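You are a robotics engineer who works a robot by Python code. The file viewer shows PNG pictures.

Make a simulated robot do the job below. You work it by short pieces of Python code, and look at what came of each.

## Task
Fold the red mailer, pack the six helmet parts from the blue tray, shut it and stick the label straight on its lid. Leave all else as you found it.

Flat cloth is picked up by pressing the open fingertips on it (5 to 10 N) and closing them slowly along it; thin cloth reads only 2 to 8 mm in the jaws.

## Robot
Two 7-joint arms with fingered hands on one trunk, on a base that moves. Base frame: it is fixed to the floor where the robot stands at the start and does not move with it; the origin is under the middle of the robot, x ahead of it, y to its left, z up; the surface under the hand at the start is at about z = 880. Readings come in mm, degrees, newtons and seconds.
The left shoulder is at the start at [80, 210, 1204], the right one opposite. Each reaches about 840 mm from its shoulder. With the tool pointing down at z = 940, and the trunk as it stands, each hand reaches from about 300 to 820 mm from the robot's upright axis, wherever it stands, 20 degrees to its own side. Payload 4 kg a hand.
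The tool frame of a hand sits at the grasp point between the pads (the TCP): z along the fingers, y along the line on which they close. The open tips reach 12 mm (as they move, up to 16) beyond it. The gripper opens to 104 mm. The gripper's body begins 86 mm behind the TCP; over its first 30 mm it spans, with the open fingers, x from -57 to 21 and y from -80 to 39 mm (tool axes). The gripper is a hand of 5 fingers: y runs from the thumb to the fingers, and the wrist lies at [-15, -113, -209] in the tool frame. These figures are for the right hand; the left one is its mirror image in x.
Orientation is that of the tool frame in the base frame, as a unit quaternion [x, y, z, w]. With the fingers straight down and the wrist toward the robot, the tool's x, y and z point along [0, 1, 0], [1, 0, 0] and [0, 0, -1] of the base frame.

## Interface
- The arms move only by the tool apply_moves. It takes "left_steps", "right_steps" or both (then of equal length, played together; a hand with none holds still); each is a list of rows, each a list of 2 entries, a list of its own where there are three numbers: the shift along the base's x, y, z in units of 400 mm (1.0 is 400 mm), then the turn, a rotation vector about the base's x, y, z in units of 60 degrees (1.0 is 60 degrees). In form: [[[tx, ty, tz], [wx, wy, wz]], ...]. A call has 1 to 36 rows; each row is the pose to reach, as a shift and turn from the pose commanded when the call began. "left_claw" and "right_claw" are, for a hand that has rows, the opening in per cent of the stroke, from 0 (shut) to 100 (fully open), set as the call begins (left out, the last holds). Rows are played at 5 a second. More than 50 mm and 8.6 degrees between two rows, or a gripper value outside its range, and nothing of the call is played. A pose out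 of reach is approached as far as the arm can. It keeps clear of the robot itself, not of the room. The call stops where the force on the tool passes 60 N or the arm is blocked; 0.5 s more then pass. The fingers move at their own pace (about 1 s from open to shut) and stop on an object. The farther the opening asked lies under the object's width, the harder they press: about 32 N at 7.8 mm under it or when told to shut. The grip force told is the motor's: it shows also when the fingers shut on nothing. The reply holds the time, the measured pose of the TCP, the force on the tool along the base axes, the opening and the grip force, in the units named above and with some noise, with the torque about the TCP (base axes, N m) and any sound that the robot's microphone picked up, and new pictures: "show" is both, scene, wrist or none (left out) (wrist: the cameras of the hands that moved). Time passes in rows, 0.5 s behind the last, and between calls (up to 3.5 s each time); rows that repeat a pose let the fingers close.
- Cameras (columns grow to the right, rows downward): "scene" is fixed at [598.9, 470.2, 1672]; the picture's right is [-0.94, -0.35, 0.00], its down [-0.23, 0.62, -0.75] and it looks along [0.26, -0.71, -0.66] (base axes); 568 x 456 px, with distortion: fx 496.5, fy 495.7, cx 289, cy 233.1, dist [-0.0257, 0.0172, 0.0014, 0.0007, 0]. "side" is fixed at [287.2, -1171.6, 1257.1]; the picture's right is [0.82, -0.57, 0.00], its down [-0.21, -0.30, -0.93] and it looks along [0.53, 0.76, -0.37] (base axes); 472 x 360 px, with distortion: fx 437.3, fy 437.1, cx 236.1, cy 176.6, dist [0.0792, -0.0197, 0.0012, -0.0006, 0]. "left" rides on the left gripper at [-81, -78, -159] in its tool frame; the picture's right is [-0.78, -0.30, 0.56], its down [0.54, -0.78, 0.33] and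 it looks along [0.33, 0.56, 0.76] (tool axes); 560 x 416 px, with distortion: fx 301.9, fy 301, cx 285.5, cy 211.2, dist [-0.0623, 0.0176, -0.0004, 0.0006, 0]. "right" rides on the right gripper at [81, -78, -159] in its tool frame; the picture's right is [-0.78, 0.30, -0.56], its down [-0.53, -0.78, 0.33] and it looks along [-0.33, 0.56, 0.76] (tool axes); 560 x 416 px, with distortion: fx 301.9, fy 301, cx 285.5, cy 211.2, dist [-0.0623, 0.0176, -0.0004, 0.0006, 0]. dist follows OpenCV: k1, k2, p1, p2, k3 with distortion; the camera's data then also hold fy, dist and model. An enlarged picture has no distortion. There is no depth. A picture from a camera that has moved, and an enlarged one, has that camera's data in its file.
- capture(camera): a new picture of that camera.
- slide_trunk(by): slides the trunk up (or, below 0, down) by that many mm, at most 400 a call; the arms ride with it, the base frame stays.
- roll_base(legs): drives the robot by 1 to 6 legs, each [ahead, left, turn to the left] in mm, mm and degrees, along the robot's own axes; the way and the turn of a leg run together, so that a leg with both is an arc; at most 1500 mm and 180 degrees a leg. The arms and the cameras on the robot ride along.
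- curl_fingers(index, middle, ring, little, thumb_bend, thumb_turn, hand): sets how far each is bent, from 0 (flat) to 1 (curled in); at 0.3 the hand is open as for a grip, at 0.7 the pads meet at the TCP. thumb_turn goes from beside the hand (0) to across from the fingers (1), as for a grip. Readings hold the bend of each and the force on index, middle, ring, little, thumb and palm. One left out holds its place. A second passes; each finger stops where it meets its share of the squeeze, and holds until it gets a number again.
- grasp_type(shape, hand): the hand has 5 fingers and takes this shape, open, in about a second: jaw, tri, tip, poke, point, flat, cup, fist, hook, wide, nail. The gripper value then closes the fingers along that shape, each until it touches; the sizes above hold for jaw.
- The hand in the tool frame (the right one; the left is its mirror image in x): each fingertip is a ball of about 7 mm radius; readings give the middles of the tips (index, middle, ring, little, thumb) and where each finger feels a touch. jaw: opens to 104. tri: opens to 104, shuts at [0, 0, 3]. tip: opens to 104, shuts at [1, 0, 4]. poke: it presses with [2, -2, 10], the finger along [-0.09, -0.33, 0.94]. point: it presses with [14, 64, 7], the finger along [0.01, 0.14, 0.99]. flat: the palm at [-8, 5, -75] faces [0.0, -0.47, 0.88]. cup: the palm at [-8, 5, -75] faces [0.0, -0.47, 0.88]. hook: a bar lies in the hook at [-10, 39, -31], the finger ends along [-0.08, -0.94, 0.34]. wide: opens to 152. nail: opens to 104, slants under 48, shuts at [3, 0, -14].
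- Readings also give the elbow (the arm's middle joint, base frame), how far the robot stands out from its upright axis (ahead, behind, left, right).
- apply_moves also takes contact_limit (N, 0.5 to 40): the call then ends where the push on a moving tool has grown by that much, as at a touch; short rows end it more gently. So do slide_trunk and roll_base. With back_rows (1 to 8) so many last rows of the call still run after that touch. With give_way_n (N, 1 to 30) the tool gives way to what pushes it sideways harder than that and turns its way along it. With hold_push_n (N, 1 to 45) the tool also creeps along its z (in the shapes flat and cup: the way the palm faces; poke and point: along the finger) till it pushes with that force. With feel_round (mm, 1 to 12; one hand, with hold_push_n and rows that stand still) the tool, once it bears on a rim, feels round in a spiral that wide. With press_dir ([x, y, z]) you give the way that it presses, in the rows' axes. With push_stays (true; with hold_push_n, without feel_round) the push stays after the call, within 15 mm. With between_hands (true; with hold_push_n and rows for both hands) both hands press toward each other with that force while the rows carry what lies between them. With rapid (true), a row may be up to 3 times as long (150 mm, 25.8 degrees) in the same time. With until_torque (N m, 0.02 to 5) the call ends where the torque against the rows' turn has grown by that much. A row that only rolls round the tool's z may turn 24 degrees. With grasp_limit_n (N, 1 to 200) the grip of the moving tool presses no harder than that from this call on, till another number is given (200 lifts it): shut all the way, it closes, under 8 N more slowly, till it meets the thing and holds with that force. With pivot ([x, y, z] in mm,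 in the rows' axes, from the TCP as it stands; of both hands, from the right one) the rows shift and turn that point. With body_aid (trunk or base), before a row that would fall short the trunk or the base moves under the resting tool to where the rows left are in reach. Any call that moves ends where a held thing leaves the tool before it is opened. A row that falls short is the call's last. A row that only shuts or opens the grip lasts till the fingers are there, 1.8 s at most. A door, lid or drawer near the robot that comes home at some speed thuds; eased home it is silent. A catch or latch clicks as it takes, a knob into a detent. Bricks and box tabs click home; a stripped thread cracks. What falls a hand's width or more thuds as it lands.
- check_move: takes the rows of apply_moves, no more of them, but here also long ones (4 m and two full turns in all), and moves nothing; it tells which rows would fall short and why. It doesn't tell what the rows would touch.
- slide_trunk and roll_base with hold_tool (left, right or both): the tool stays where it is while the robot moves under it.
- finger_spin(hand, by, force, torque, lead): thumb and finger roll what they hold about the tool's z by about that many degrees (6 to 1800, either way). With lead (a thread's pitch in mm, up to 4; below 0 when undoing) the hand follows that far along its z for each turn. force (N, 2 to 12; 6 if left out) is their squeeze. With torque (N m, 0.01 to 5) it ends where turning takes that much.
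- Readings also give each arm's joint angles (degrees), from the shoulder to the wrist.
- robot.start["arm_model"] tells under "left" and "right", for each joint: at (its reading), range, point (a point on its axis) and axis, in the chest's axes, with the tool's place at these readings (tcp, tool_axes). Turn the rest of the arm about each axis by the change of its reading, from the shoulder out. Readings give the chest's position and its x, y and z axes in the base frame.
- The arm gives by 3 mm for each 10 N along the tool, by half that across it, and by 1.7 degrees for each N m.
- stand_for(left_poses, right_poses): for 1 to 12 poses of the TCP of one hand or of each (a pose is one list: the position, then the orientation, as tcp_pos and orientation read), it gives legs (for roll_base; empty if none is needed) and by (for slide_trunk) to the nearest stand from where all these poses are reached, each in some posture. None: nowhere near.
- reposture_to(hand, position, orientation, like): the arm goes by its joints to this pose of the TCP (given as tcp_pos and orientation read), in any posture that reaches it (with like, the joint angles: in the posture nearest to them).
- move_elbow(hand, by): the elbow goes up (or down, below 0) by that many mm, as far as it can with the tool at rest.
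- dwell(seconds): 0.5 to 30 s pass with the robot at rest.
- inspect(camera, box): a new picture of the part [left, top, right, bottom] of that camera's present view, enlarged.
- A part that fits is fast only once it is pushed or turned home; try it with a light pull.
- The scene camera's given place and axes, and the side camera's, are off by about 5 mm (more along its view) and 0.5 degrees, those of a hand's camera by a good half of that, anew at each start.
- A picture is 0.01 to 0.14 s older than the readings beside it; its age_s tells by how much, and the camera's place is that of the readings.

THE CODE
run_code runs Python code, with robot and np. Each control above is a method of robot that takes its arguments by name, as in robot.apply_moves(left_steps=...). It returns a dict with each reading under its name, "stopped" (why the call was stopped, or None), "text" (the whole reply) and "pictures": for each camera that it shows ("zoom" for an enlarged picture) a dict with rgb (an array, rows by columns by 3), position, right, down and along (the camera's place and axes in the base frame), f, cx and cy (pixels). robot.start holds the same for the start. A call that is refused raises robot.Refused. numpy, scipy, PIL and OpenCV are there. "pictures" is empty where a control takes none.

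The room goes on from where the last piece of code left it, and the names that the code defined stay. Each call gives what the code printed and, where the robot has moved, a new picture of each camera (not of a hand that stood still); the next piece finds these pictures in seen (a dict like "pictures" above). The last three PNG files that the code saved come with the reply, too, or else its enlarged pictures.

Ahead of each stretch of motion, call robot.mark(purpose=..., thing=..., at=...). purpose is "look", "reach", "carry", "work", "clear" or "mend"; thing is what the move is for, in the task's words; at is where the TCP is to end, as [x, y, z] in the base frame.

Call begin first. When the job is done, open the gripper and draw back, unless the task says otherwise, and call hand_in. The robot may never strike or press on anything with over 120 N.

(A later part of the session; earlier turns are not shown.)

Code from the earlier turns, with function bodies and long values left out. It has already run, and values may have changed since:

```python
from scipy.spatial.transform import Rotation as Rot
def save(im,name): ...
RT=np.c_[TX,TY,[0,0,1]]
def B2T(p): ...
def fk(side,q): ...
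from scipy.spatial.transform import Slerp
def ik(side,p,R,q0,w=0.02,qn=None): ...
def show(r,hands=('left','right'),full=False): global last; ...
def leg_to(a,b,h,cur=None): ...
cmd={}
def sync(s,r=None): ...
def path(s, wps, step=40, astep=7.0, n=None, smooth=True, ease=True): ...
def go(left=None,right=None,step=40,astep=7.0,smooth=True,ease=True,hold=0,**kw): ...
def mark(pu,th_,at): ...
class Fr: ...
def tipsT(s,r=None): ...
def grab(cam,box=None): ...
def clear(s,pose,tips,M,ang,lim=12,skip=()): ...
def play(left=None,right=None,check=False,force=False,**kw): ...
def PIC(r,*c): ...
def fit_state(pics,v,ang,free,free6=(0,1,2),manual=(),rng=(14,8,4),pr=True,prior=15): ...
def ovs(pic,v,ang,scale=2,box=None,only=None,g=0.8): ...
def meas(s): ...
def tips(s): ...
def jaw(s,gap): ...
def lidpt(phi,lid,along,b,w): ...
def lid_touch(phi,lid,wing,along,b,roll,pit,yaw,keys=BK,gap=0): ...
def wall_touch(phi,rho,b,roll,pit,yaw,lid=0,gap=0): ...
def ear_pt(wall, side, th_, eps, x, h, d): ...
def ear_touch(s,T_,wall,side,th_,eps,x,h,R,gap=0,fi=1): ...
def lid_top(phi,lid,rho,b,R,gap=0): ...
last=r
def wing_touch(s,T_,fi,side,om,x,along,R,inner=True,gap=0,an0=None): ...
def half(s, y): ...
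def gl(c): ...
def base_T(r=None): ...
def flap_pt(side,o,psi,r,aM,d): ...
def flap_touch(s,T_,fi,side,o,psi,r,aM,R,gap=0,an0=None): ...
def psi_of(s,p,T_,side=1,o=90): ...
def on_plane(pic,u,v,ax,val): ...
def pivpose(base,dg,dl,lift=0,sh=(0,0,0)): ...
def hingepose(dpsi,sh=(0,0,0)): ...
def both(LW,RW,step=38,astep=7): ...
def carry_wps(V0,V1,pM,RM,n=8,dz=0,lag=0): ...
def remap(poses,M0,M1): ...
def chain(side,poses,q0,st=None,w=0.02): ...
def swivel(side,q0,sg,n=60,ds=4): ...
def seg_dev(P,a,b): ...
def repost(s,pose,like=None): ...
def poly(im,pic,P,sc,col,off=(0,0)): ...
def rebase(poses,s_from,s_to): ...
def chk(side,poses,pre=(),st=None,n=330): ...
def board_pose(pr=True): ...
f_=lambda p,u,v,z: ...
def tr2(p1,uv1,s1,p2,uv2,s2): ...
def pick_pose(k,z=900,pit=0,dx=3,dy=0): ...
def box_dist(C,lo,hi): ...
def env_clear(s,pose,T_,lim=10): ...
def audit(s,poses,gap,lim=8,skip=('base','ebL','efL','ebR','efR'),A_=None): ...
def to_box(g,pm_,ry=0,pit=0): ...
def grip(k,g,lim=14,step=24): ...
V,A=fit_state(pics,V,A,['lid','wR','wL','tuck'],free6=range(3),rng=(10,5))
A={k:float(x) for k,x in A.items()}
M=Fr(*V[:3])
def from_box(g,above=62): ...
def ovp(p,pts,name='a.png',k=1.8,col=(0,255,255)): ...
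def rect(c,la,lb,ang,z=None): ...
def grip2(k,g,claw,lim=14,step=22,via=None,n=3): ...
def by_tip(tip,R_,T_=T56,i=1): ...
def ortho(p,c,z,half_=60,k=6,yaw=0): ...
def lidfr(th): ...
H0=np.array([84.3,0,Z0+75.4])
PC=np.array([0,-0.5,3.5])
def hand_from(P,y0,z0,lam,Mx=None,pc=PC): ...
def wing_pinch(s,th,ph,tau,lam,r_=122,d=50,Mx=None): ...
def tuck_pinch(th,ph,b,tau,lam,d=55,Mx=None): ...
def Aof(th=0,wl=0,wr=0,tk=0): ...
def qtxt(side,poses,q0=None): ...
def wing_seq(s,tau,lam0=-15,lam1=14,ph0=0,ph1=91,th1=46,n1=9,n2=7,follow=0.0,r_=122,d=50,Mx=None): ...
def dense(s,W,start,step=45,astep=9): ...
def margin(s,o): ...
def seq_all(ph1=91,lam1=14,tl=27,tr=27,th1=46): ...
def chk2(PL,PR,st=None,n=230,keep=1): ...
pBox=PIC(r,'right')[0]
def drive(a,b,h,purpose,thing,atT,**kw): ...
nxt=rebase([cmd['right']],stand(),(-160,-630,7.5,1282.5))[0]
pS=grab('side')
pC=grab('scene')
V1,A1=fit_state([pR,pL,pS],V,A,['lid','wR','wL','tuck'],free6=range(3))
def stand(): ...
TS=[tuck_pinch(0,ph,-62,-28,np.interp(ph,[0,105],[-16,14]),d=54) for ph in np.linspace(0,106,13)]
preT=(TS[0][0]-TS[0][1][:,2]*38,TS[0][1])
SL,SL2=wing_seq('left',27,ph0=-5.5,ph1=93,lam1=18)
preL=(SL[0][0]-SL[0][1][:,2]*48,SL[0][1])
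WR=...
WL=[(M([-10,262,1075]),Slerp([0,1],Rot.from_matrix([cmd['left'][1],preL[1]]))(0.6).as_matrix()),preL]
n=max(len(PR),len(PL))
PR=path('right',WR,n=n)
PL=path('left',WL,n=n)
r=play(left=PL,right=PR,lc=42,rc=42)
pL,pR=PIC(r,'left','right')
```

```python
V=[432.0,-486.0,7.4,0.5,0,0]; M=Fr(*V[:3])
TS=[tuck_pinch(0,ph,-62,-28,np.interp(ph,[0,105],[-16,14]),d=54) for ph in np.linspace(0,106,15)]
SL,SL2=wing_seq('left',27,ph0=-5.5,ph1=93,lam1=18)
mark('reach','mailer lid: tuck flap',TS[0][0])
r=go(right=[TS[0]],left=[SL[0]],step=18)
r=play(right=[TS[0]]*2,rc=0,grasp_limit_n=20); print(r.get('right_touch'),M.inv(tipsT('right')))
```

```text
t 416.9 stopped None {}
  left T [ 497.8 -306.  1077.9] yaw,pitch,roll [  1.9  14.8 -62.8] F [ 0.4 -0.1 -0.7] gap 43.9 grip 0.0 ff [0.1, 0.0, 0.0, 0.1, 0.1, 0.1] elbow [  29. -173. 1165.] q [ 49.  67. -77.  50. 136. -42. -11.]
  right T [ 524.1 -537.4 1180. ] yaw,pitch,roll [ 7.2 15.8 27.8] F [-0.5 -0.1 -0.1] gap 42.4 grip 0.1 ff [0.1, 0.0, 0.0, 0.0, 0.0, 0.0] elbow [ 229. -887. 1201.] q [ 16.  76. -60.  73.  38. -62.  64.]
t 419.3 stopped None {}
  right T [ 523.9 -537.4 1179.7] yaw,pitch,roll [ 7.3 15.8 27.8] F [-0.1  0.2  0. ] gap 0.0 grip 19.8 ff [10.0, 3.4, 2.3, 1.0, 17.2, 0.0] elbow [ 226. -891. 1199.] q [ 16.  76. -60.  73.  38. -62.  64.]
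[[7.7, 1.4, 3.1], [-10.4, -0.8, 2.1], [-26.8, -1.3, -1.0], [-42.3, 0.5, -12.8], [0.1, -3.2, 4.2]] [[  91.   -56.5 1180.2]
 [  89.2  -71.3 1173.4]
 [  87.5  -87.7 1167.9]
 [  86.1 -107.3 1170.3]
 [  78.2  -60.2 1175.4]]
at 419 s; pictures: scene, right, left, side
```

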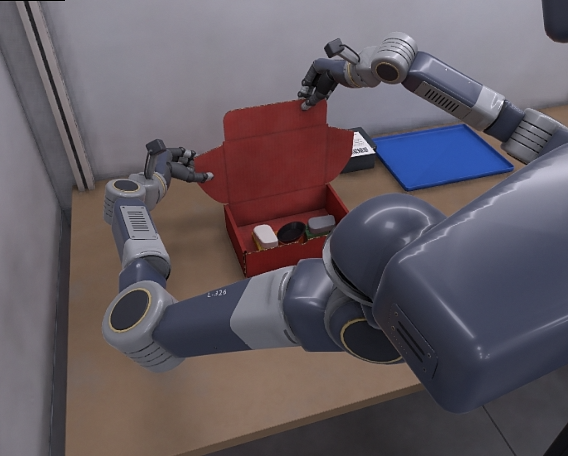

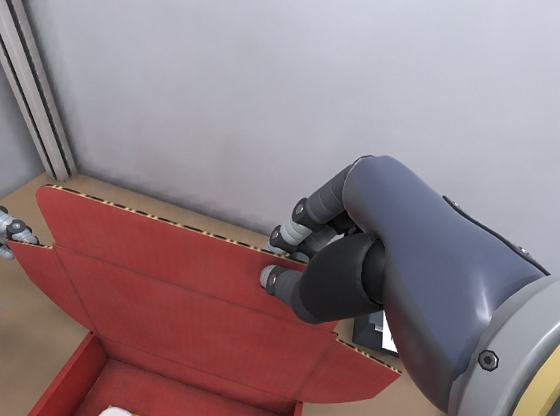

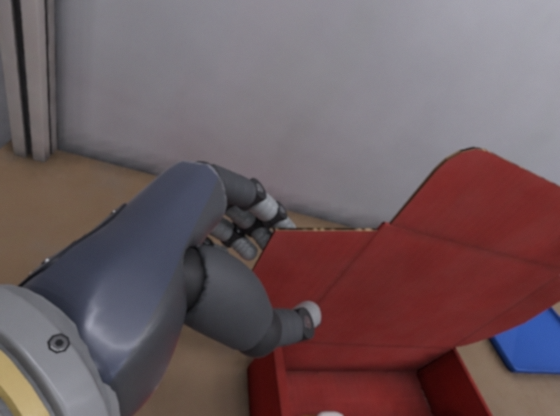

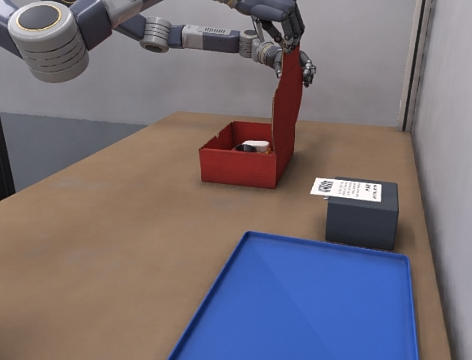

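```python
def refit(free=('lid','wR','wL','tuck'),cams=('right','left','side','scene'),v0=None,a0=None,free6=range(3),rng=(14,8,4)):
    P={c:grab(c) for c in cams}
    v,a=fit_state(list(P.values()),v0 if v0 is not None else V,a0 or A,list(free),free6=free6,rng=rng); return v,a,P
v0=[426,-486,1,0.5,0,0]
V1,A1,PP=refit(v0=v0,rng=(20,12,8,4))
save(np.vstack([np.hstack([ovs(PP['left'],V1,A1,1.3),ovs(PP['right'],V1,A1,1.3)]),np.hstack([ovs(PP['side'],V1,A1,3,box=(130,10,372.7,190.3))[:540,:728],ovs(PP['scene'],V1,A1,3,box=(150,90,392.7,270.3))[:540,:728]])]),'a.png')
print(r['text'])
```

```text
pose [ 433.  -479.1    1.9    0.5    0.     0. ] {'f': 86.0, 'efL': 90.5, 'efR': 90.0, 'b': 90.0, 'lid': -1.1, 'wL': -3.8, 'tuck': 2.2, 'ebL': 85.0, 'wR': 0.9, 'ebR': 90.0, 'oL': 90.0, 'iL': 180.0, 'oR': 90.0, 'iR': 180.0} [79, 56, 140, 143] med 0.94
time: 419.3
left_tcp_pos: [1076.7, -292.8, 1078.1]
left_orientation: [0.774, 0.349, -0.449, 0.278]
left_ft_force: [-0.9, -0.6, 0.9]
left_mean force: [0.12, -0.01, -0.06]
left_wrist_torque: [0.02, 0.04, 0.04]
left_finger_gap: 43.9
left_grasp_force: 0.0
left_shape: jaw
left_bend: [0.53, 0.54, 0.53, 0.53, 0.52, 1.0]
left_finger forces: [0.1, 0.0, 0.1, 0.1, 0.1, 0.0]
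left_fingertips: [[-5.4, 28.3, 4.8], [12.2, 28.3, 4.3], [27.0, 29.9, -0.1], [41.6, 31.7, -13.6], [0.2, -30.3, 3.2]]
left_joint angles: [49.0, 67.3, -77.2, 50.1, 136.0, -41.5, -11.4]
left_elbow: [891.3, 159.2, 1164.4]
right_tcp_pos: [908.9, -455.0, 1179.7]
right_orientation: [0.901, 0.337, 0.271, 0.032]
right_ft_force: [0.1, 0.2, 0.0]
right_mean force: [-0.27, 0.01, 0.06]
right_wrist_torque: [-0.01, -0.01, 0.12]
right_finger_gap: 0.0
right_grasp_force: 19.8
right_shape: jaw
right_bend: [0.7, 0.71, 0.71, 0.71, 0.69, 1.0]
right_finger forces: [10.0, 3.4, 2.3, 1.0, 17.2, 0.0]
right_fingertips: [[5.8, 5.5, 4.2], [-10.4, 4.0, 2.8], [-27.5, 3.2, -0.3], [-43.7, 4.9, -11.6], [0.3, -7.5, 3.1]]
right_touch: [[7.7, 1.4, 3.1], [-10.4, -0.8, 2.1], [-26.8, -1.3, -1.0], [-42.3, 0.5, -12.8], [0.1, -3.2, 4.2]]
right_joint angles: [15.8, 75.7, -59.8, 72.8, 38.1, -61.7, 63.5]
right_elbow: [446.8, -434.7, 1198.9]
right joints allow a turn about the tool's z of: [90.0, -100.0]
trunk travel left (down, up): [-659.0, 181.0]
robot x, y, heading: [411.0, 29.2, -45.1]
stands out: [755.0, 270.0, 503.0, 381.0]
chest position: [420.0, 28.8, 1283.0]
chest axes: [[0.7079, -0.7063, -0.0036], [0.7063, 0.7079, -0.0008], [0.0031, -0.0019, 1.0]]
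at 419 s; pictures: a.png
```

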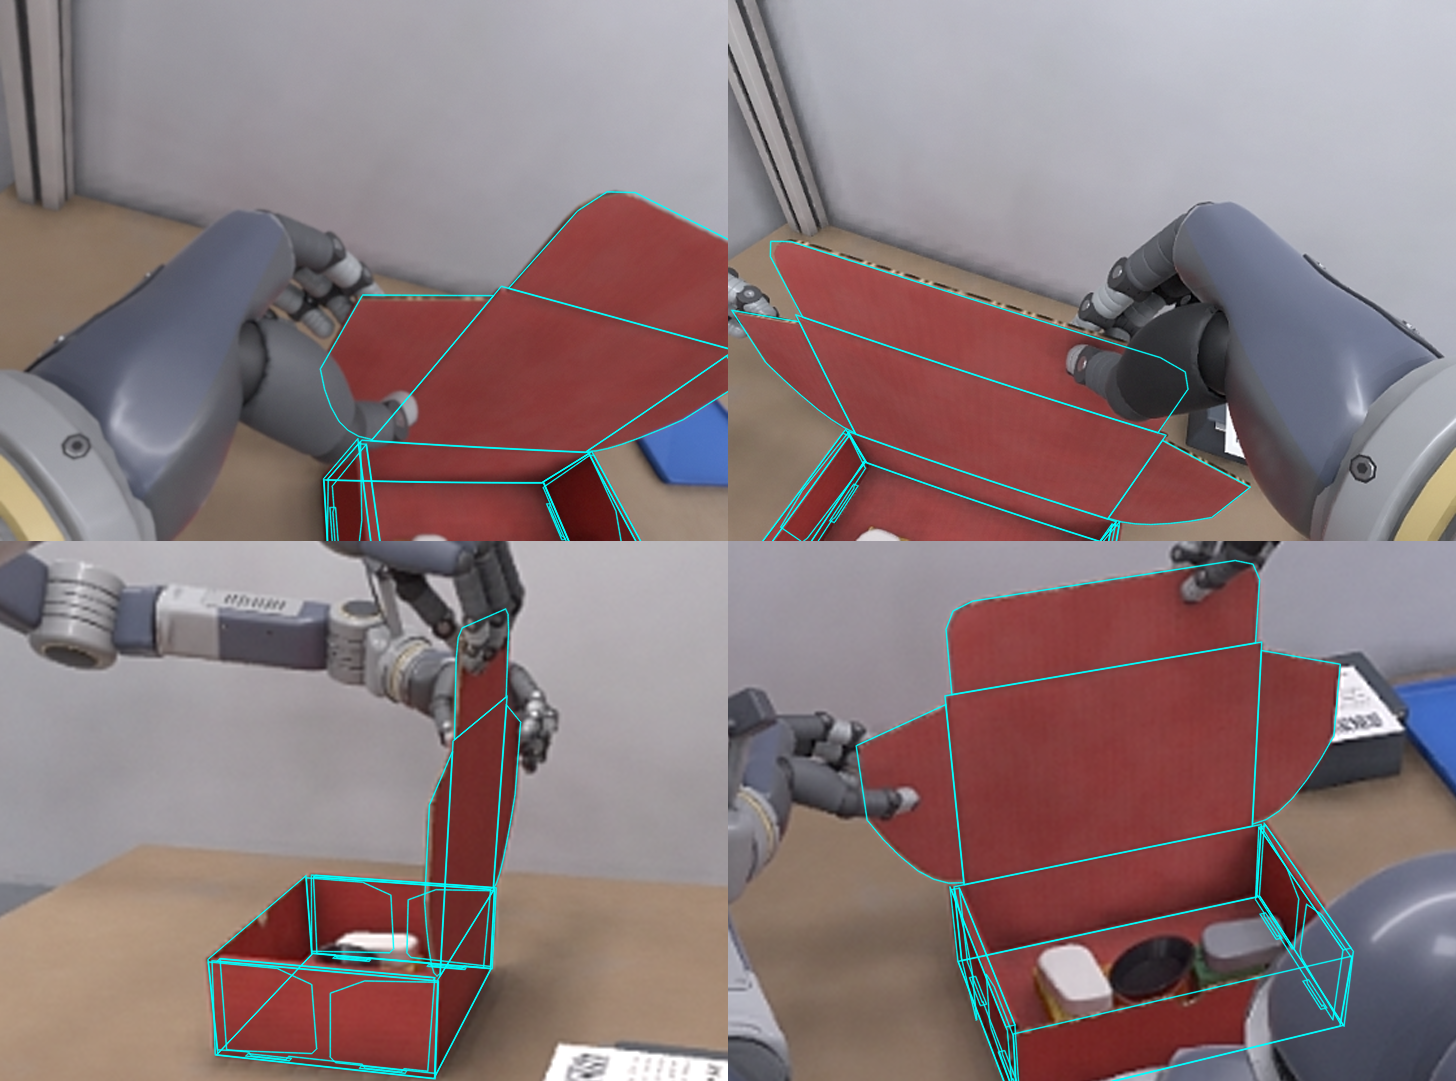

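```python
V=list(V1); A=dict(A1); M=Fr(*V[:3])
pc_=M.inv(cmd['right'][0]+cmd['right'][1]@PC).ravel(); print(pc_)
b0=pc_[1]; d0=pc_[2]-(H0[2]+165.7)
t0=tuck_pinch(0,0,b0,-28,-16,d=d0); Roff=t0[1].T@cmd['right'][1]; print(np.degrees(Rot.from_matrix(Roff).as_rotvec()))
def TK(ph):
    q=tuck_pinch(0,ph,b0,-28,np.interp(ph,[0,25,106],[-16,-16,12]),d=d0); Rn=q[1]@Roff; return (q[0]+q[1]@PC-Rn@PC+[0,0,0],Rn)
P_=[TK(ph) for ph in (3,8,14,20,26,32,39,45)]
print(chk('right',P_+[TK(p) for p in(60,75,90,106)]),clear('right',TK(106),jaw('right',3),M,Aof(0,0,0,106),25,skip=('tuck',)))
mark('work','mailer: tuck flap',TK(106)[0])
r=play(right=P_); print(r.get('right_touch'))
a0=dict(A); a0.update(tuck=43,lid=0)
V1,A1,PP=refit(a0=a0)
def sheet(PP,v,a,name='a.png'):
    save(np.vstack([np.hstack([ovs(PP['left'],v,a,1.3),ovs(PP['right'],v,a,1.3)]),np.hstack([ovs(PP['side'],v,a,3,box=(130,10,373,191))[:540,:728],ovs(PP['scene'],v,a,3,box=(150,100,393,281))[:540,:728]])]),name)
sheet(PP,V1,A1)
```

```text
[  88.6  -60.5 1176.1]
[ 2.6  1.3 -4.7]
every row is in reach []
  off right [-4.5  0.7  5.6] ang 0.3
t 421.3 stopped None {}
  right T [ 474.5 -539.1 1168.2] yaw,pitch,roll [26.7 56.3 16.3] F [-2.3 -0.5 12.1] gap 0.0 grip 19.9 ff [17.8, 4.3, 2.5, 0.8, 22.3, 0.0] elbow [ 149. -920. 1086.] q [ 27.  50. -71.  94. -24. -38.  82.]
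[[6.7, 8.0, -3.5], [-10.2, 1.5, 1.1], [-25.7, -1.3, -3.5], [-40.2, -0.2, -14.5], [2.2, -1.3, 2.5]]
pose [ 436.3 -477.4    3.     0.5    0.     0. ] {'f': 86.0, 'efL': 90.5, 'efR': 90.0, 'b': 90.0, 'lid': 9.1, 'wL': -4.3, 'tuck': 14.8, 'ebL': 85.0, 'wR': 0.3, 'ebR': 90.0, 'oL': 90.0, 'iL': 180.0, 'oR': 90.0, 'iR': 180.0} [42, 42, 146, 141] med 1.00
at 421 s; pictures: scene, right, side, a.png
```

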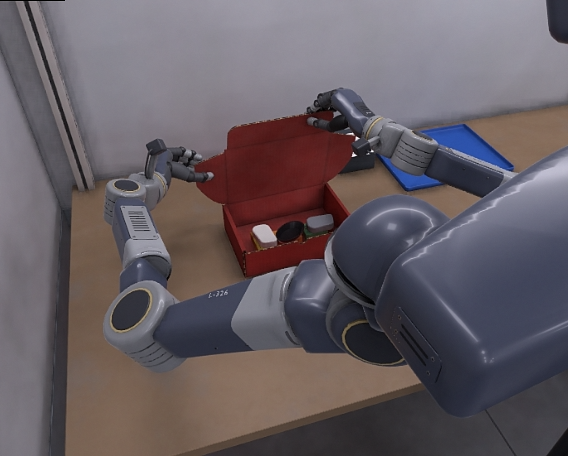

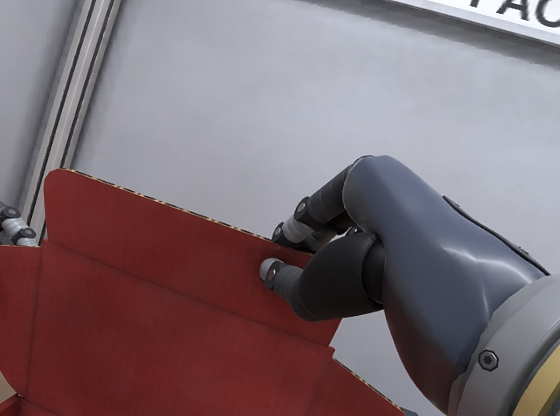

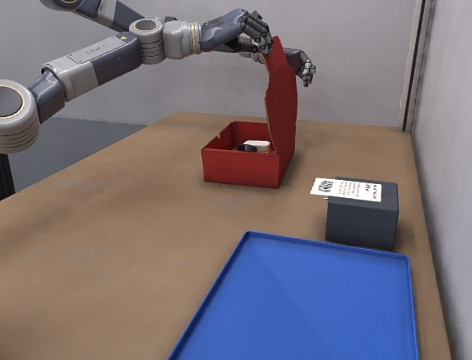

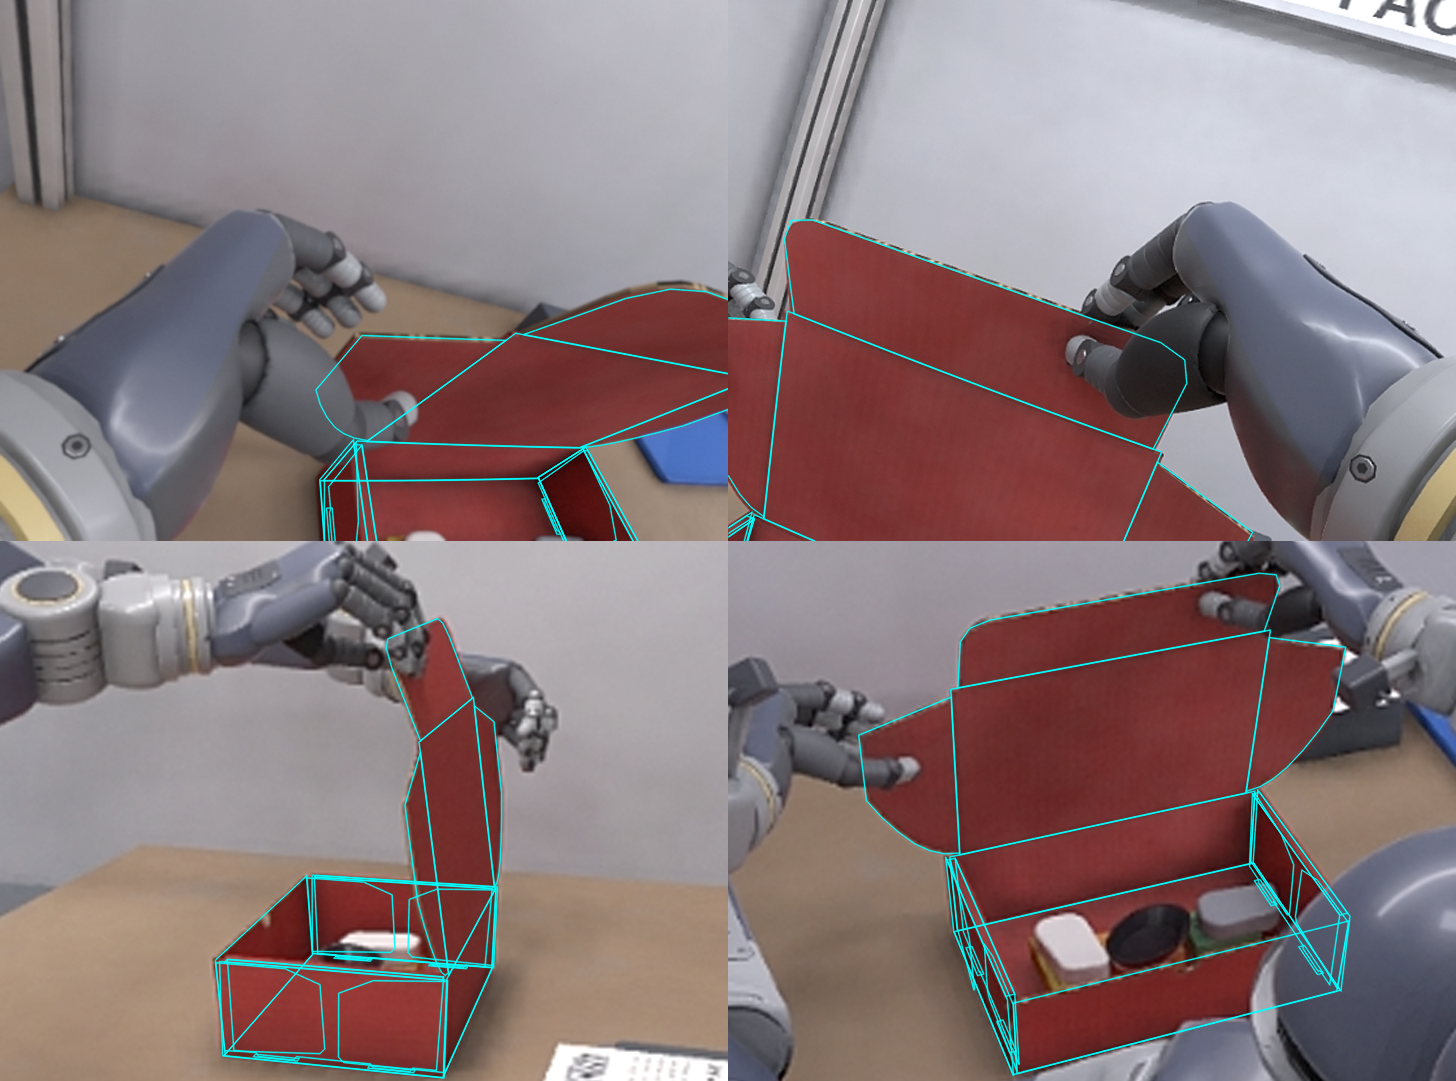

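```python
print(np.array(r['right_wrist_torque'])@RT)
cmd['right']=P_[-1]
V=[434.5,-478.3,2.5,0.5,0,0]; M=Fr(*V[:3])
P_=[TK(ph) for ph in (51,57,63,69,75)]
r=play(right=P_); print(r.get('right_touch'),np.array(r['right_wrist_torque'])@RT)
if not r['stopped']: cmd['right']=P_[-1]
a0=dict(A); a0.update(tuck=55,lid=5)
V1,A1,PP=refit(a0=a0,rng=(24,14,8,4)); sheet(PP,V1,A1)
```

```text
[-0.1  0.1  0.1]
t 422.9 stopped None {}
  right T [ 465.7 -538.3 1142.8] yaw,pitch,roll [32.2 73.3  2.7] F [-1.2  0.4  8.2] gap 0.0 grip 20.4 ff [13.8, 5.8, 3.8, 0.2, 17.4, 0.0] elbow [  78. -893. 1024.] q [ 26.  31. -63.  87. -98. -17. 125.]
[[5.9, 3.9, 4.5], [-10.3, 1.0, 3.5], [-26.9, -2.2, -1.4], None, [1.1, -0.3, 2.1]] [-0.  -0.1  0.1]
pose [ 436.1 -476.8    3.1    0.5    0.     0. ] {'f': 86.0, 'efL': 90.5, 'efR': 90.0, 'b': 90.0, 'lid': 3.1, 'wL': -5.4, 'tuck': 62.9, 'ebL': 85.0, 'wR': 0.9, 'ebR': 90.0, 'oL': 90.0, 'iL': 180.0, 'oR': 90.0, 'iR': 180.0} [43, 39, 144, 111] med 1.40
at 423 s; pictures: scene, right, side, a.png
```

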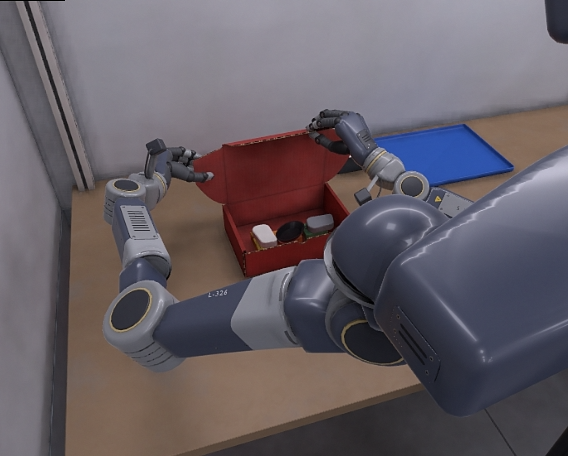

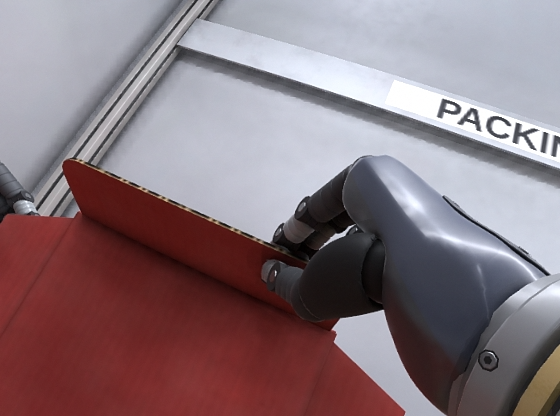

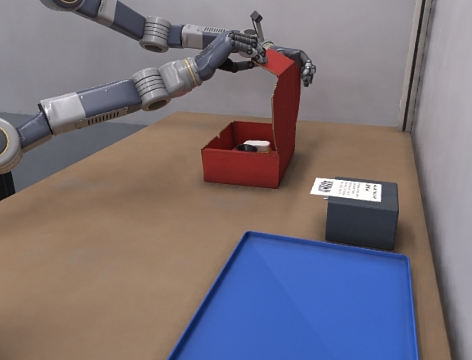

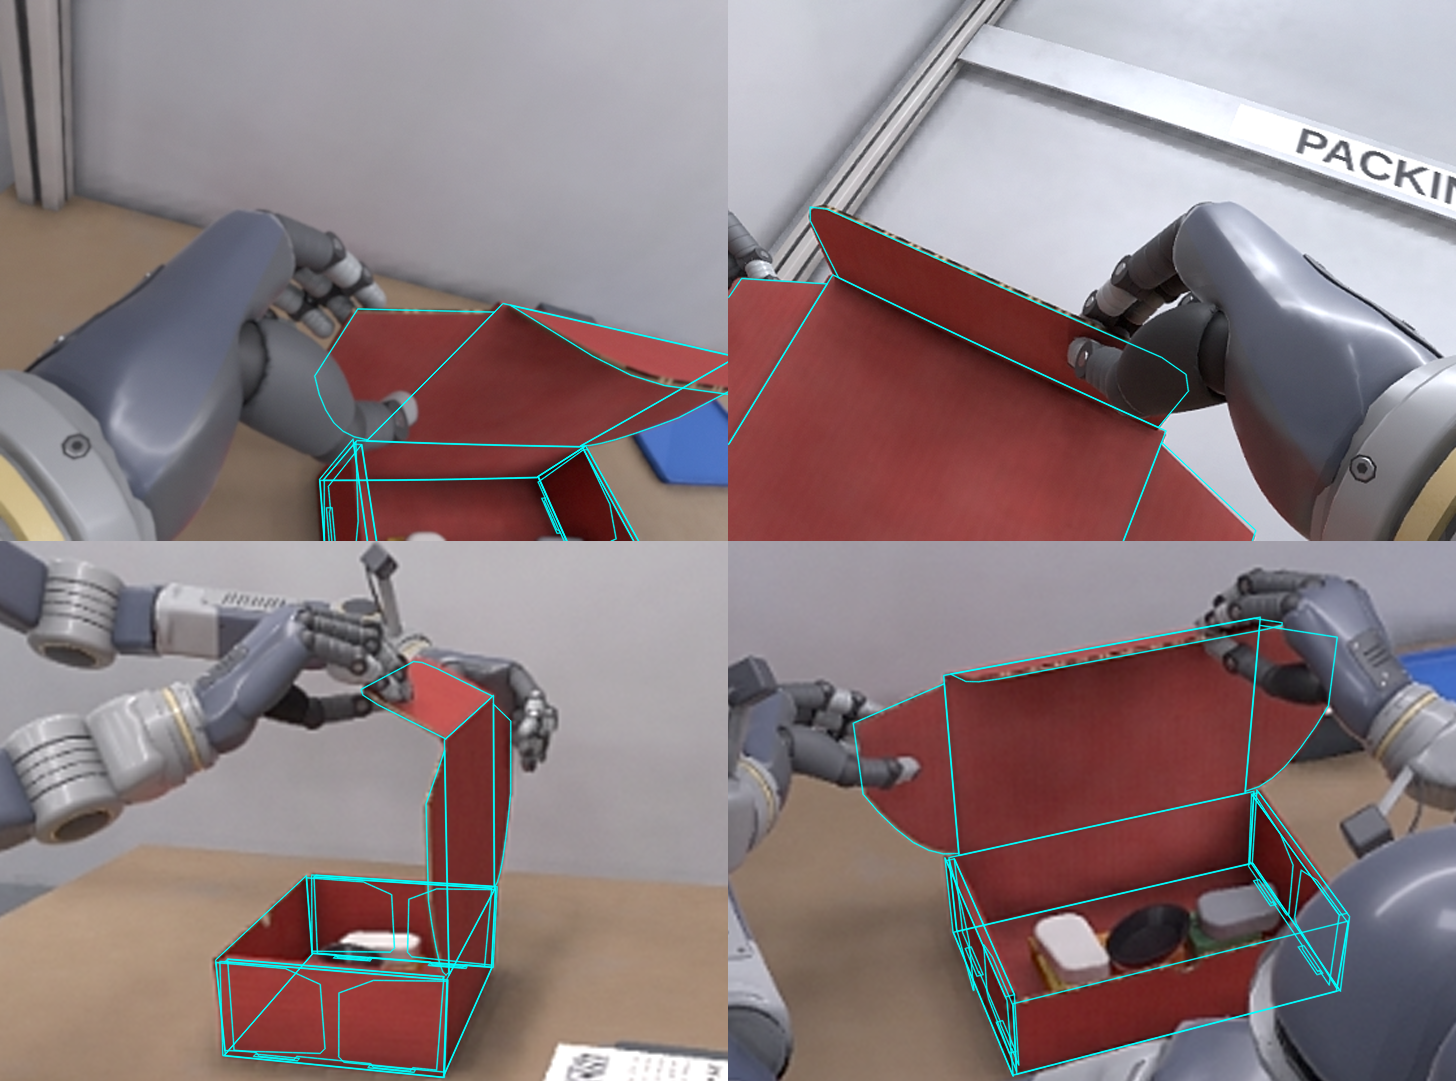

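```python
V=[435,-478,2.8,0.5,0,0]; M=Fr(*V[:3])
def TK(ph):
    q=tuck_pinch(0,ph,b0,-28,np.interp(ph,[0,25,106,116],[-16,-16,12,20]),d=d0); Rn=q[1]@Roff; return (q[0]+q[1]@PC-Rn@PC+[0,0,0],Rn)
P_=[TK(ph) for ph in (82,89,96,103,109,114)]
o=chain('right',P_,last['right_joint angles']); print(o[-1][0].round(0),o[-1][3][3].round(0),o[-1][3][5].round(0))
print(clear('right',P_[-1],jaw('right',3),M,Aof(0,0,0,106),25,skip=('tuck',)),chk('right',P_))
r=play(right=P_); print(r.get('right_touch'),np.array(r['right_wrist_torque'])@RT)
if not r['stopped']: cmd['right']=P_[-1]
a0=dict(A); a0.update(tuck=103,lid=2)
V1,A1,PP=refit(a0=a0,rng=(24,14,8,4)); sheet(PP,V1,A1)
```

```text
[  24.   43.  -83.   61. -127.  -52.  152.] [ 130. -911. 1065.] [ 311. -682.  995.]
[] every row is in reach
t 424.7 stopped None {}
  right T [ 468.3 -537.9 1102.8] yaw,pitch,roll [ 29.9  90.8 -15.4] F [-1.  -1.8  5.1] gap 0.0 grip 20.1 ff [16.2, 5.1, 1.6, 0.0, 17.4, 0.1] elbow [ 129. -911. 1059.] q [  26.   42.  -84.   64. -129.  -52.  152.]
[[5.6, 1.2, 5.1], [-10.0, -0.1, 5.6], [-26.4, -2.6, -0.4], None, [0.3, -4.5, 0.4]] [ 0.1 -0.1  0. ]
pose [ 436.3 -477.3    3.1    0.5    0.     0. ] {'f': 86.0, 'efL': 90.5, 'efR': 90.0, 'b': 90.0, 'lid': 1.4, 'wL': -5.1, 'tuck': 111.0, 'ebL': 85.0, 'wR': -0.8, 'ebR': 90.0, 'oL': 90.0, 'iL': 180.0, 'oR': 90.0, 'iR': 180.0} [43, 52, 144, 101] med 0.98
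at 425 s; pictures: scene, right, side, a.png
```

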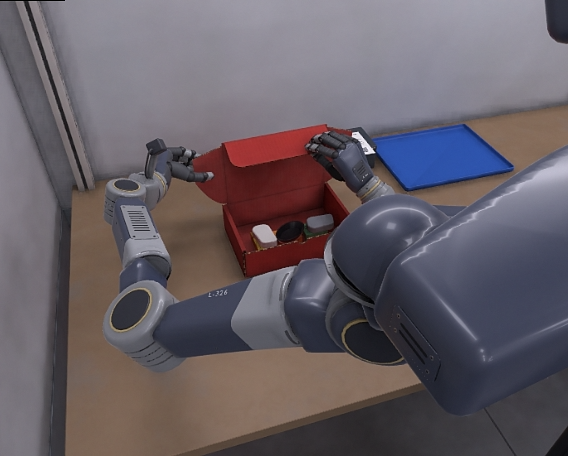

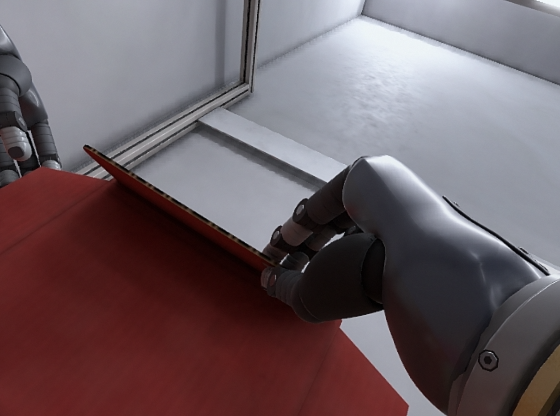

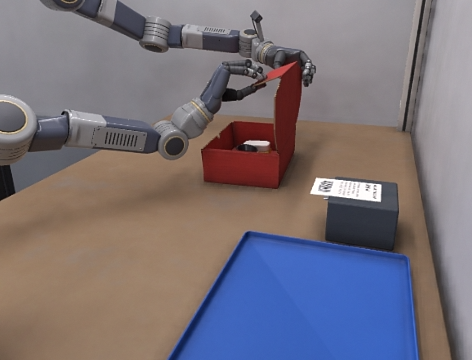

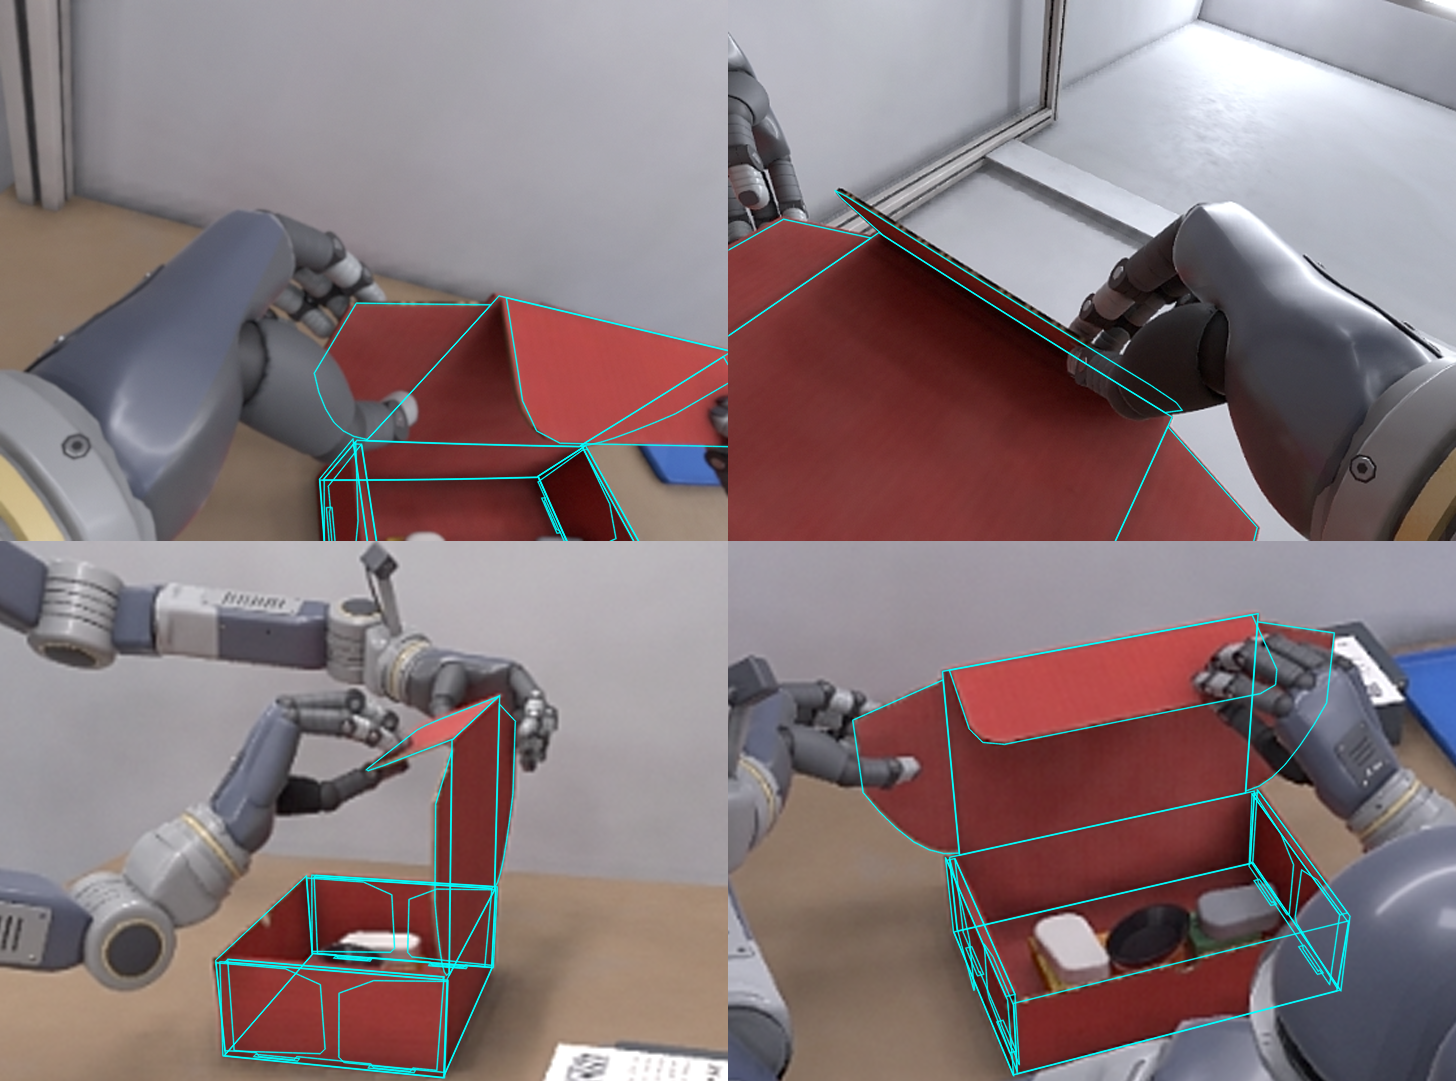

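```python
V=[435,-477.5,3.0,0.5,0,0]; M=Fr(*V[:3]); A.update(lid=0,tuck=60,wL=-5.3,wR=0.5)
def WP(s,th,ph,tau,lam,r_=122,d=50,tw=6,Mx=None):
    q=wing_pinch(s,th,ph,tau,lam,r_,d,Mx); Rn=q[1]@Rot.from_euler('z',-tw if s=='right' else tw,degrees=True).as_matrix(); return (q[0]+q[1]@PC-Rn@PC,Rn)
def wing_seq(s,tau=27,lam0=-15,lam1=18,ph0=0,ph1=93,th1=46,n1=13,n2=9,th0=0,Mx=None,r_=122,d=50):
    S=[WP(s,th0,ph,tau,np.interp(ph,[ph0,25,ph1],[lam0,lam0,lam1]),r_,d,Mx=Mx) for ph in np.linspace(ph0,ph1,n1)]
    S2=[WP(s,th,ph1,tau+th-th0,lam1,r_,d,Mx=Mx) for th in np.linspace(th0,th1,n2+1)[1:]]
    return S,S2
SL,SL2=wing_seq('left',ph0=-5.3); SR,SR2=wing_seq('right')
preR=(SR[0][0]-SR[0][1][:,2]*45,SR[0][1])
def sl(R1,R2,u): return Slerp([0,1],Rot.from_matrix([R1,R2]))(u).as_matrix()
Rc_=cmd['right'][1]
W=[(M([26,-64,1120]),Rc_),(M([12,-76,1138]),sl(Rc_,preR[1],0.05)),(M([-8,-130,1140]),sl(Rc_,preR[1],0.3)),(M([15,-215,1120]),sl(Rc_,preR[1],0.7)),(M([60,-228,1105]),sl(Rc_,preR[1],0.92)),preR]
PR=path('right',W,30,7.5); print(len(PR),audit('right',PR[3:],42,lim=12))
print(chk2([cmd['left']]*len(PR[::2])+SL[::2]+SL2[::2],PR[::2]+SR[::2]+SR2[::2]))
o=chain('right',PR+SR+SR2,last['right_joint angles'])
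for i in(len(PR)//2,len(PR),len(PR)+12,-1): print(o[i][0].round(0),round(o[i][1]),o[i][3][3].round(0),o[i][3][5].round(0))
```

```text
17 [([441.0, -573.0, 1139.0], ['tuck-midT 4', 'tuck-ringT 8', 'tuck-idxT 10']), ([437.0, -587.0, 1140.0], ['tuck-midT 11'])]
every row is in reach
[  55.   24.  -68.   99. -111.    7.  160.] 0 [   3. -930. 1007.] [ 254. -802. 1111.]
[ -27.   47.   59.   72. -148.   64.  171.] 0 [ 106. -702. 1072.] [ 375. -821. 1135.]
[ -76.   75.   97.   79. -133.  -25.  140.] 0 [ -44. -544. 1207.] [ 253. -553. 1162.]
[ -90.   63.  104.   86. -129.  -23.  151.] 0 [-114. -568. 1155.] [ 180. -564. 1090.]
at 425 s; pictures: scene, side
```

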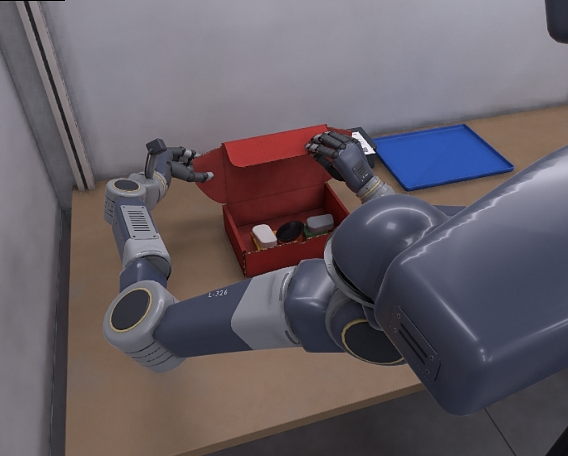

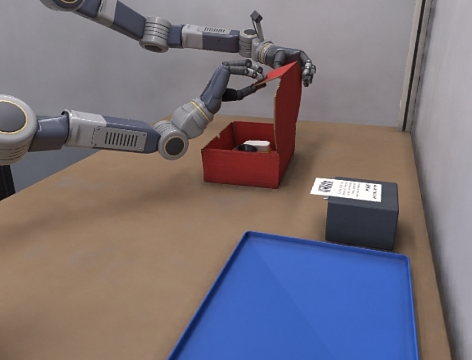

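```python
def family(s,pose,seeds,st=None):
    st=st or stand(); Rz=Rot.from_euler('z',st[2],degrees=True).as_matrix(); o=np.array([st[0],st[1],st[3]]); out=[]
    for q0 in seeds:
        q,e,ea=ik(s,Rz.T@(pose[0]-o),Rz.T@pose[1],q0)
        if e>1.5 or ea>1: out.append(None); continue
        F=swivel(s,q,-1,n=14,ds=10)[::-1]+[q]+swivel(s,q,1,n=14,ds=10)
        out.append([(x.round(0),(fk(s,x)[2][3]@Rz.T+o).round(0)) for x in F])
    return out
for nm,p in(('start',SR[0]),('45',SR[6]),('93',SR[-1]),('end',SR2[-1])):
    print(nm)
    for F in family('right',p,[[35,70,-85,75,-10,-40,150],[35,70,-85,75,150,40,-20]]):
        if F is None: print('   none'); continue
        for q,e in F[::max(1,len(F)//4)]: print('    ',q,e)
        print('    --')
```

```text
start
     [  42.   78. -106.   72.   89.    5.   57.] [  169. -1020.  1227.]
     [  44.   73. -100.   72.   61.    1.   79.] [  160. -1020.  1202.]
     [ 44.  73. -99.  72.  32.   1. 107.] [  160. -1020.  1199.]
     [ 44.  72. -99.  72.   4.   0. 136.] [  159. -1020.  1198.]
     [ 44.  72. -98.  72. -25.   0. 164.] [  159. -1020.  1197.]
    --
     [ 44.  72. -98.  72. 162.  -0. -23.] [  159. -1020.  1197.]
     [ 44.  72. -98.  72. 133.  -1.   6.] [  158. -1020.  1195.]
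     [ 44.  71. -96.  72. 104.  -2.  33.] [  156. -1020.  1189.]
     [ 43.  58. -79.  72.  82. -14.  38.] [ 133. -999. 1124.]
    --
45
     [  30.   77. -106.   93.   -3.  -68.  167.] [ 202. -966. 1221.]
     [ 33.  55. -86.  93. -14. -64. 143.] [ 152. -958. 1112.]
     [ 25.  36. -62.  93. -23. -58. 122.] [  95. -903. 1037.]
     [  7.  26. -33.  93. -27. -52. 107.] [  55. -845. 1007.]
     [-16.  23.  -3.  93. -29. -47.  96.] [  30. -797. 1000.]
    --
     [-31.  23.  18.  93. 150.  44. -92.] [  16. -766. 1002.]
     [-14.  23.  -5.  93. 151.  48. -84.] [  31. -800. 1000.]
     [  3.  25. -28.  93. 152.  51. -75.] [  50. -836. 1005.]
     [ 19.  30. -50.  93. 155.  55. -65.] [  75. -877. 1020.]
     [ 29.  41. -70.  93. 160.  60. -52.] [ 112. -923. 1055.]
    --
93
     [-47.  35.  20.  79. -66. -69. 130.] [  26. -701. 1030.]
     [-28.  35. -11.  79. -54. -79. 136.] [  69. -749. 1027.]
     [ -9.  40. -40.  79. -40. -88. 144.] [ 117. -795. 1045.]
     [  3.  52. -67.  79. -21. -95. 157.] [ 172. -835. 1094.]
    --
     [-52.  37.  28.  79. 111.  66. -52.] [  15. -687. 1034.]
     [-38.  34.   5.  79. 120.  74. -48.] [  46. -725. 1026.]
     [-23.  35. -18.  79. 129.  81. -43.] [  79. -760. 1029.]
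     [-10.  40. -40.  79. 140.  88. -36.] [ 116. -794. 1045.]
     [  1.  48. -60.  79. 154.  94. -27.] [ 157. -826. 1078.]
    --
end
     [-52.  19.  15.  86. -65. -72. 143.] [ -24. -763.  995.]
     [-35.  19.  -8.  86. -59. -77. 146.] [  -0. -785.  994.]
     [-17.  21. -31.  86. -53. -83. 150.] [  27. -806.  998.]
     [ -2.  26. -54.  86. -45. -89. 155.] [  63. -829. 1011.]
     [  7.  36. -74.  86. -33. -96. 164.] [ 114. -853. 1040.]
    --
     [-56.  19.  20.  86. 114.  71. -37.] [ -30. -758.  996.]
     [-33.  19. -11.  86. 121.  78. -34.] [   2. -787.  994.]
     [-10.  23. -41.  86. 130.  85. -28.] [  41. -816. 1002.]
     [  6.  34. -69.  86. 144.  94. -19.] [ 101. -848. 1031.]
    --
at 425 s; pictures: none, as the robot has not moved
```

```python
def fkT(s,q,st=None):
    st=st or stand(); Rz=Rot.from_euler('z',st[2],degrees=True).as_matrix(); o=np.array([st[0],st[1],st[3]]); p,R_,_,_=fk(s,np.array(q,float)); return (Rz@p+o,Rz@R_)
SR,SR2=wing_seq('right',lam0=-26); SL,SL2=wing_seq('left',ph0=-5.3,lam0=-20)
preR=(M([78,-212,1100]),SR[0][1])
print(M.inv(SR[0][0]),M.inv(SR[0][0]-SR[0][1][:,2]*45))
for F in family('right',preR,[[42,60,-85,72,10,-25,110]]):
    for q,e in F[::3]: print('    ',q,e)
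qn=np.array(last['right_joint angles']); qg=np.array([42,62,-85,76,20,-22,100.])
def Rj(u): 
    Rf=fkT('right',qn*(1-u)+qg*u)[1]; d0_=cmd['right'][1]@fkT('right',qn)[1].T; d1_=preR[1]@fkT('right',qg)[1].T
    return sl(d0_,d1_,u)@Rf
W=[(M([26,-64,1120]),Rc_),(M([10,-76,1136]),Rj(0.06)),(M([-10,-120,1135]),Rj(0.3)),(M([-2,-190,1120]),Rj(0.55)),(M([30,-228,1108]),Rj(0.78)),(M([62,-226,1104]),Rj(0.93)),preR]
PR=path('right',W,30,7.5); print(len(PR),audit('right',PR[4:],42,lim=12))
o=chain('right',PR+SR+SR2,qn)
for i in list(range(2,len(PR),3))+[len(PR),len(PR)+6,len(PR)+12,-1]: print(i,o[i][0].round(0),round(o[i][1]),o[i][3][3].round(0),o[i][3][5].round(0))
print(chk2([cmd['left']]*len(PR[::2])+SL[::2]+SL2[::2],PR[::2]+SR[::2]+SR2[::2]))
```

```text
[  83.2 -173.1 1080. ] [  63.5 -209.1 1098.3]
     [ 19.  30. -17.  82.  48. -37.  25.] [  68. -866. 1015.]
     [ 33.  34. -40.  82.  49. -30.  35.] [  73. -914. 1027.]
     [ 44.  42. -60.  82.  47. -22.  50.] [  83. -963. 1054.]
     [ 49.  50. -74.  82.  38. -16.  71.] [   96. -1000.  1089.]
     [ 51.  57. -83.  82.  23. -13.  95.] [  107. -1021.  1119.]
     [ 51.  62. -89.  82.   6. -11. 118.] [  116. -1032.  1143.]
     [ 51.  66. -94.  82. -12. -12. 141.] [  124. -1039.  1166.]
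     [  51.   72. -100.   82.  -28.  -13.  165.] [  134. -1044.  1194.]
18 [([436.0, -576.0, 1136.0], ['tuck-midT 8', 'tuck-idxT 11'])]
2 [  31.   34.  -78.   79. -122.  -40.  139.] 0 [  84. -918. 1035.] [ 266. -679. 1039.]
5 [  30.   20.  -67.   92. -102.  -31.  117.] 0 [  23. -889. 1001.] [ 220. -672. 1070.]
8 [ 38.  16. -65. 103. -60. -28.  87.] 0 [  -4. -888.  994.] [ 209. -711. 1112.]
11 [ 53.  28. -73. 105. -18. -32.  76.] 0 [  20. -944. 1017.] [ 236. -776. 1142.]
14 [ 55.  43. -74.  96.  10. -27.  80.] 0 [  61. -994. 1061.] [ 287. -819. 1152.]
17 [ 50.  54. -79.  82.  30. -14.  84.] 0 [  102. -1013.  1106.] [ 340. -831. 1139.]
18 [ 42.  48. -72.  79.  22. -15.  84.] 0 [ 107. -974. 1078.] [ 343. -792. 1119.]
24 [ 11.  30. -46.  90. -37. -61. 121.] 0 [  76. -858. 1018.] [ 259. -652. 1139.]
30 [ -9.  40. -40.  79. -40. -88. 144.] 0 [ 117. -795. 1045.] [ 253. -553. 1162.]
-1 [ -7.  24. -45.  86. -48. -86. 153.] 0 [  48. -820. 1005.] [ 180. -564. 1090.]
every row is in reach
at 425 s; pictures: scene, side
```

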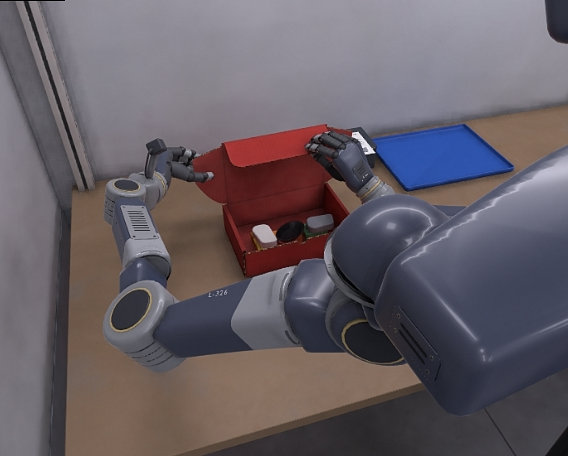

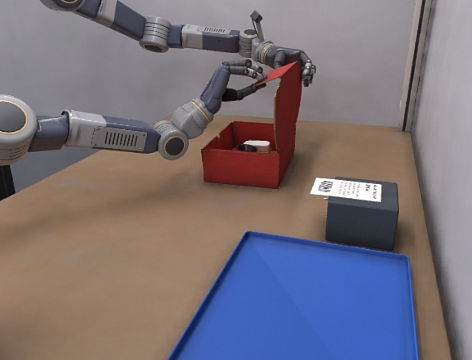

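```python
mark('reach','mailer: right wing',SR[0][0])
PL=path('left',[SL[0]],n=len(PR))
r=play(right=PR,left=PL,rc=44); 
if not r['stopped']: cmd['right']=PR[-1]; cmd['left']=PL[-1]
a0=dict(A); a0.update(tuck=60,lid=0)
V1,A1,PP=refit(a0=a0,rng=(24,14,8,4)); sheet(PP,V1,A1)
```

```text
t 429.1 stopped None {}
  left T [ 516.  -301.8 1080.3] yaw,pitch,roll [-13.4  29.6 -60.4] F [ 0.  -0.6 -0.4] gap 43.9 grip 0.0 ff [0.0, 0.1, 0.0, 0.0, 0.0, 0.1] elbow [  49. -193. 1151.] q [ 43.  65. -68.  40. 139. -47. -26.]
  right T [ 522.7 -684.7 1100. ] yaw,pitch,roll [13.5 35.4 60. ] F [-0.2  0.7 -0.3] gap 45.7 grip 0.0 ff [0.0, 0.0, 0.0, 0.0, 0.0, 0.0] elbow [  85. -983. 1068.] q [ 50.  45. -69.  85.  42. -20.  61.]
pose [ 436.2 -477.     3.1    0.5    0.     0. ] {'f': 86.0, 'efL': 90.5, 'efR': 90.0, 'b': 90.0, 'lid': 2.0, 'wL': -5.6, 'tuck': 55.6, 'ebL': 85.0, 'wR': 1.6, 'ebR': 90.0, 'oL': 90.0, 'iL': 180.0, 'oR': 90.0, 'iR': 180.0} [34, 35, 149, 146] med 0.82
at 429 s; pictures: scene, right, left, side, a.png
```

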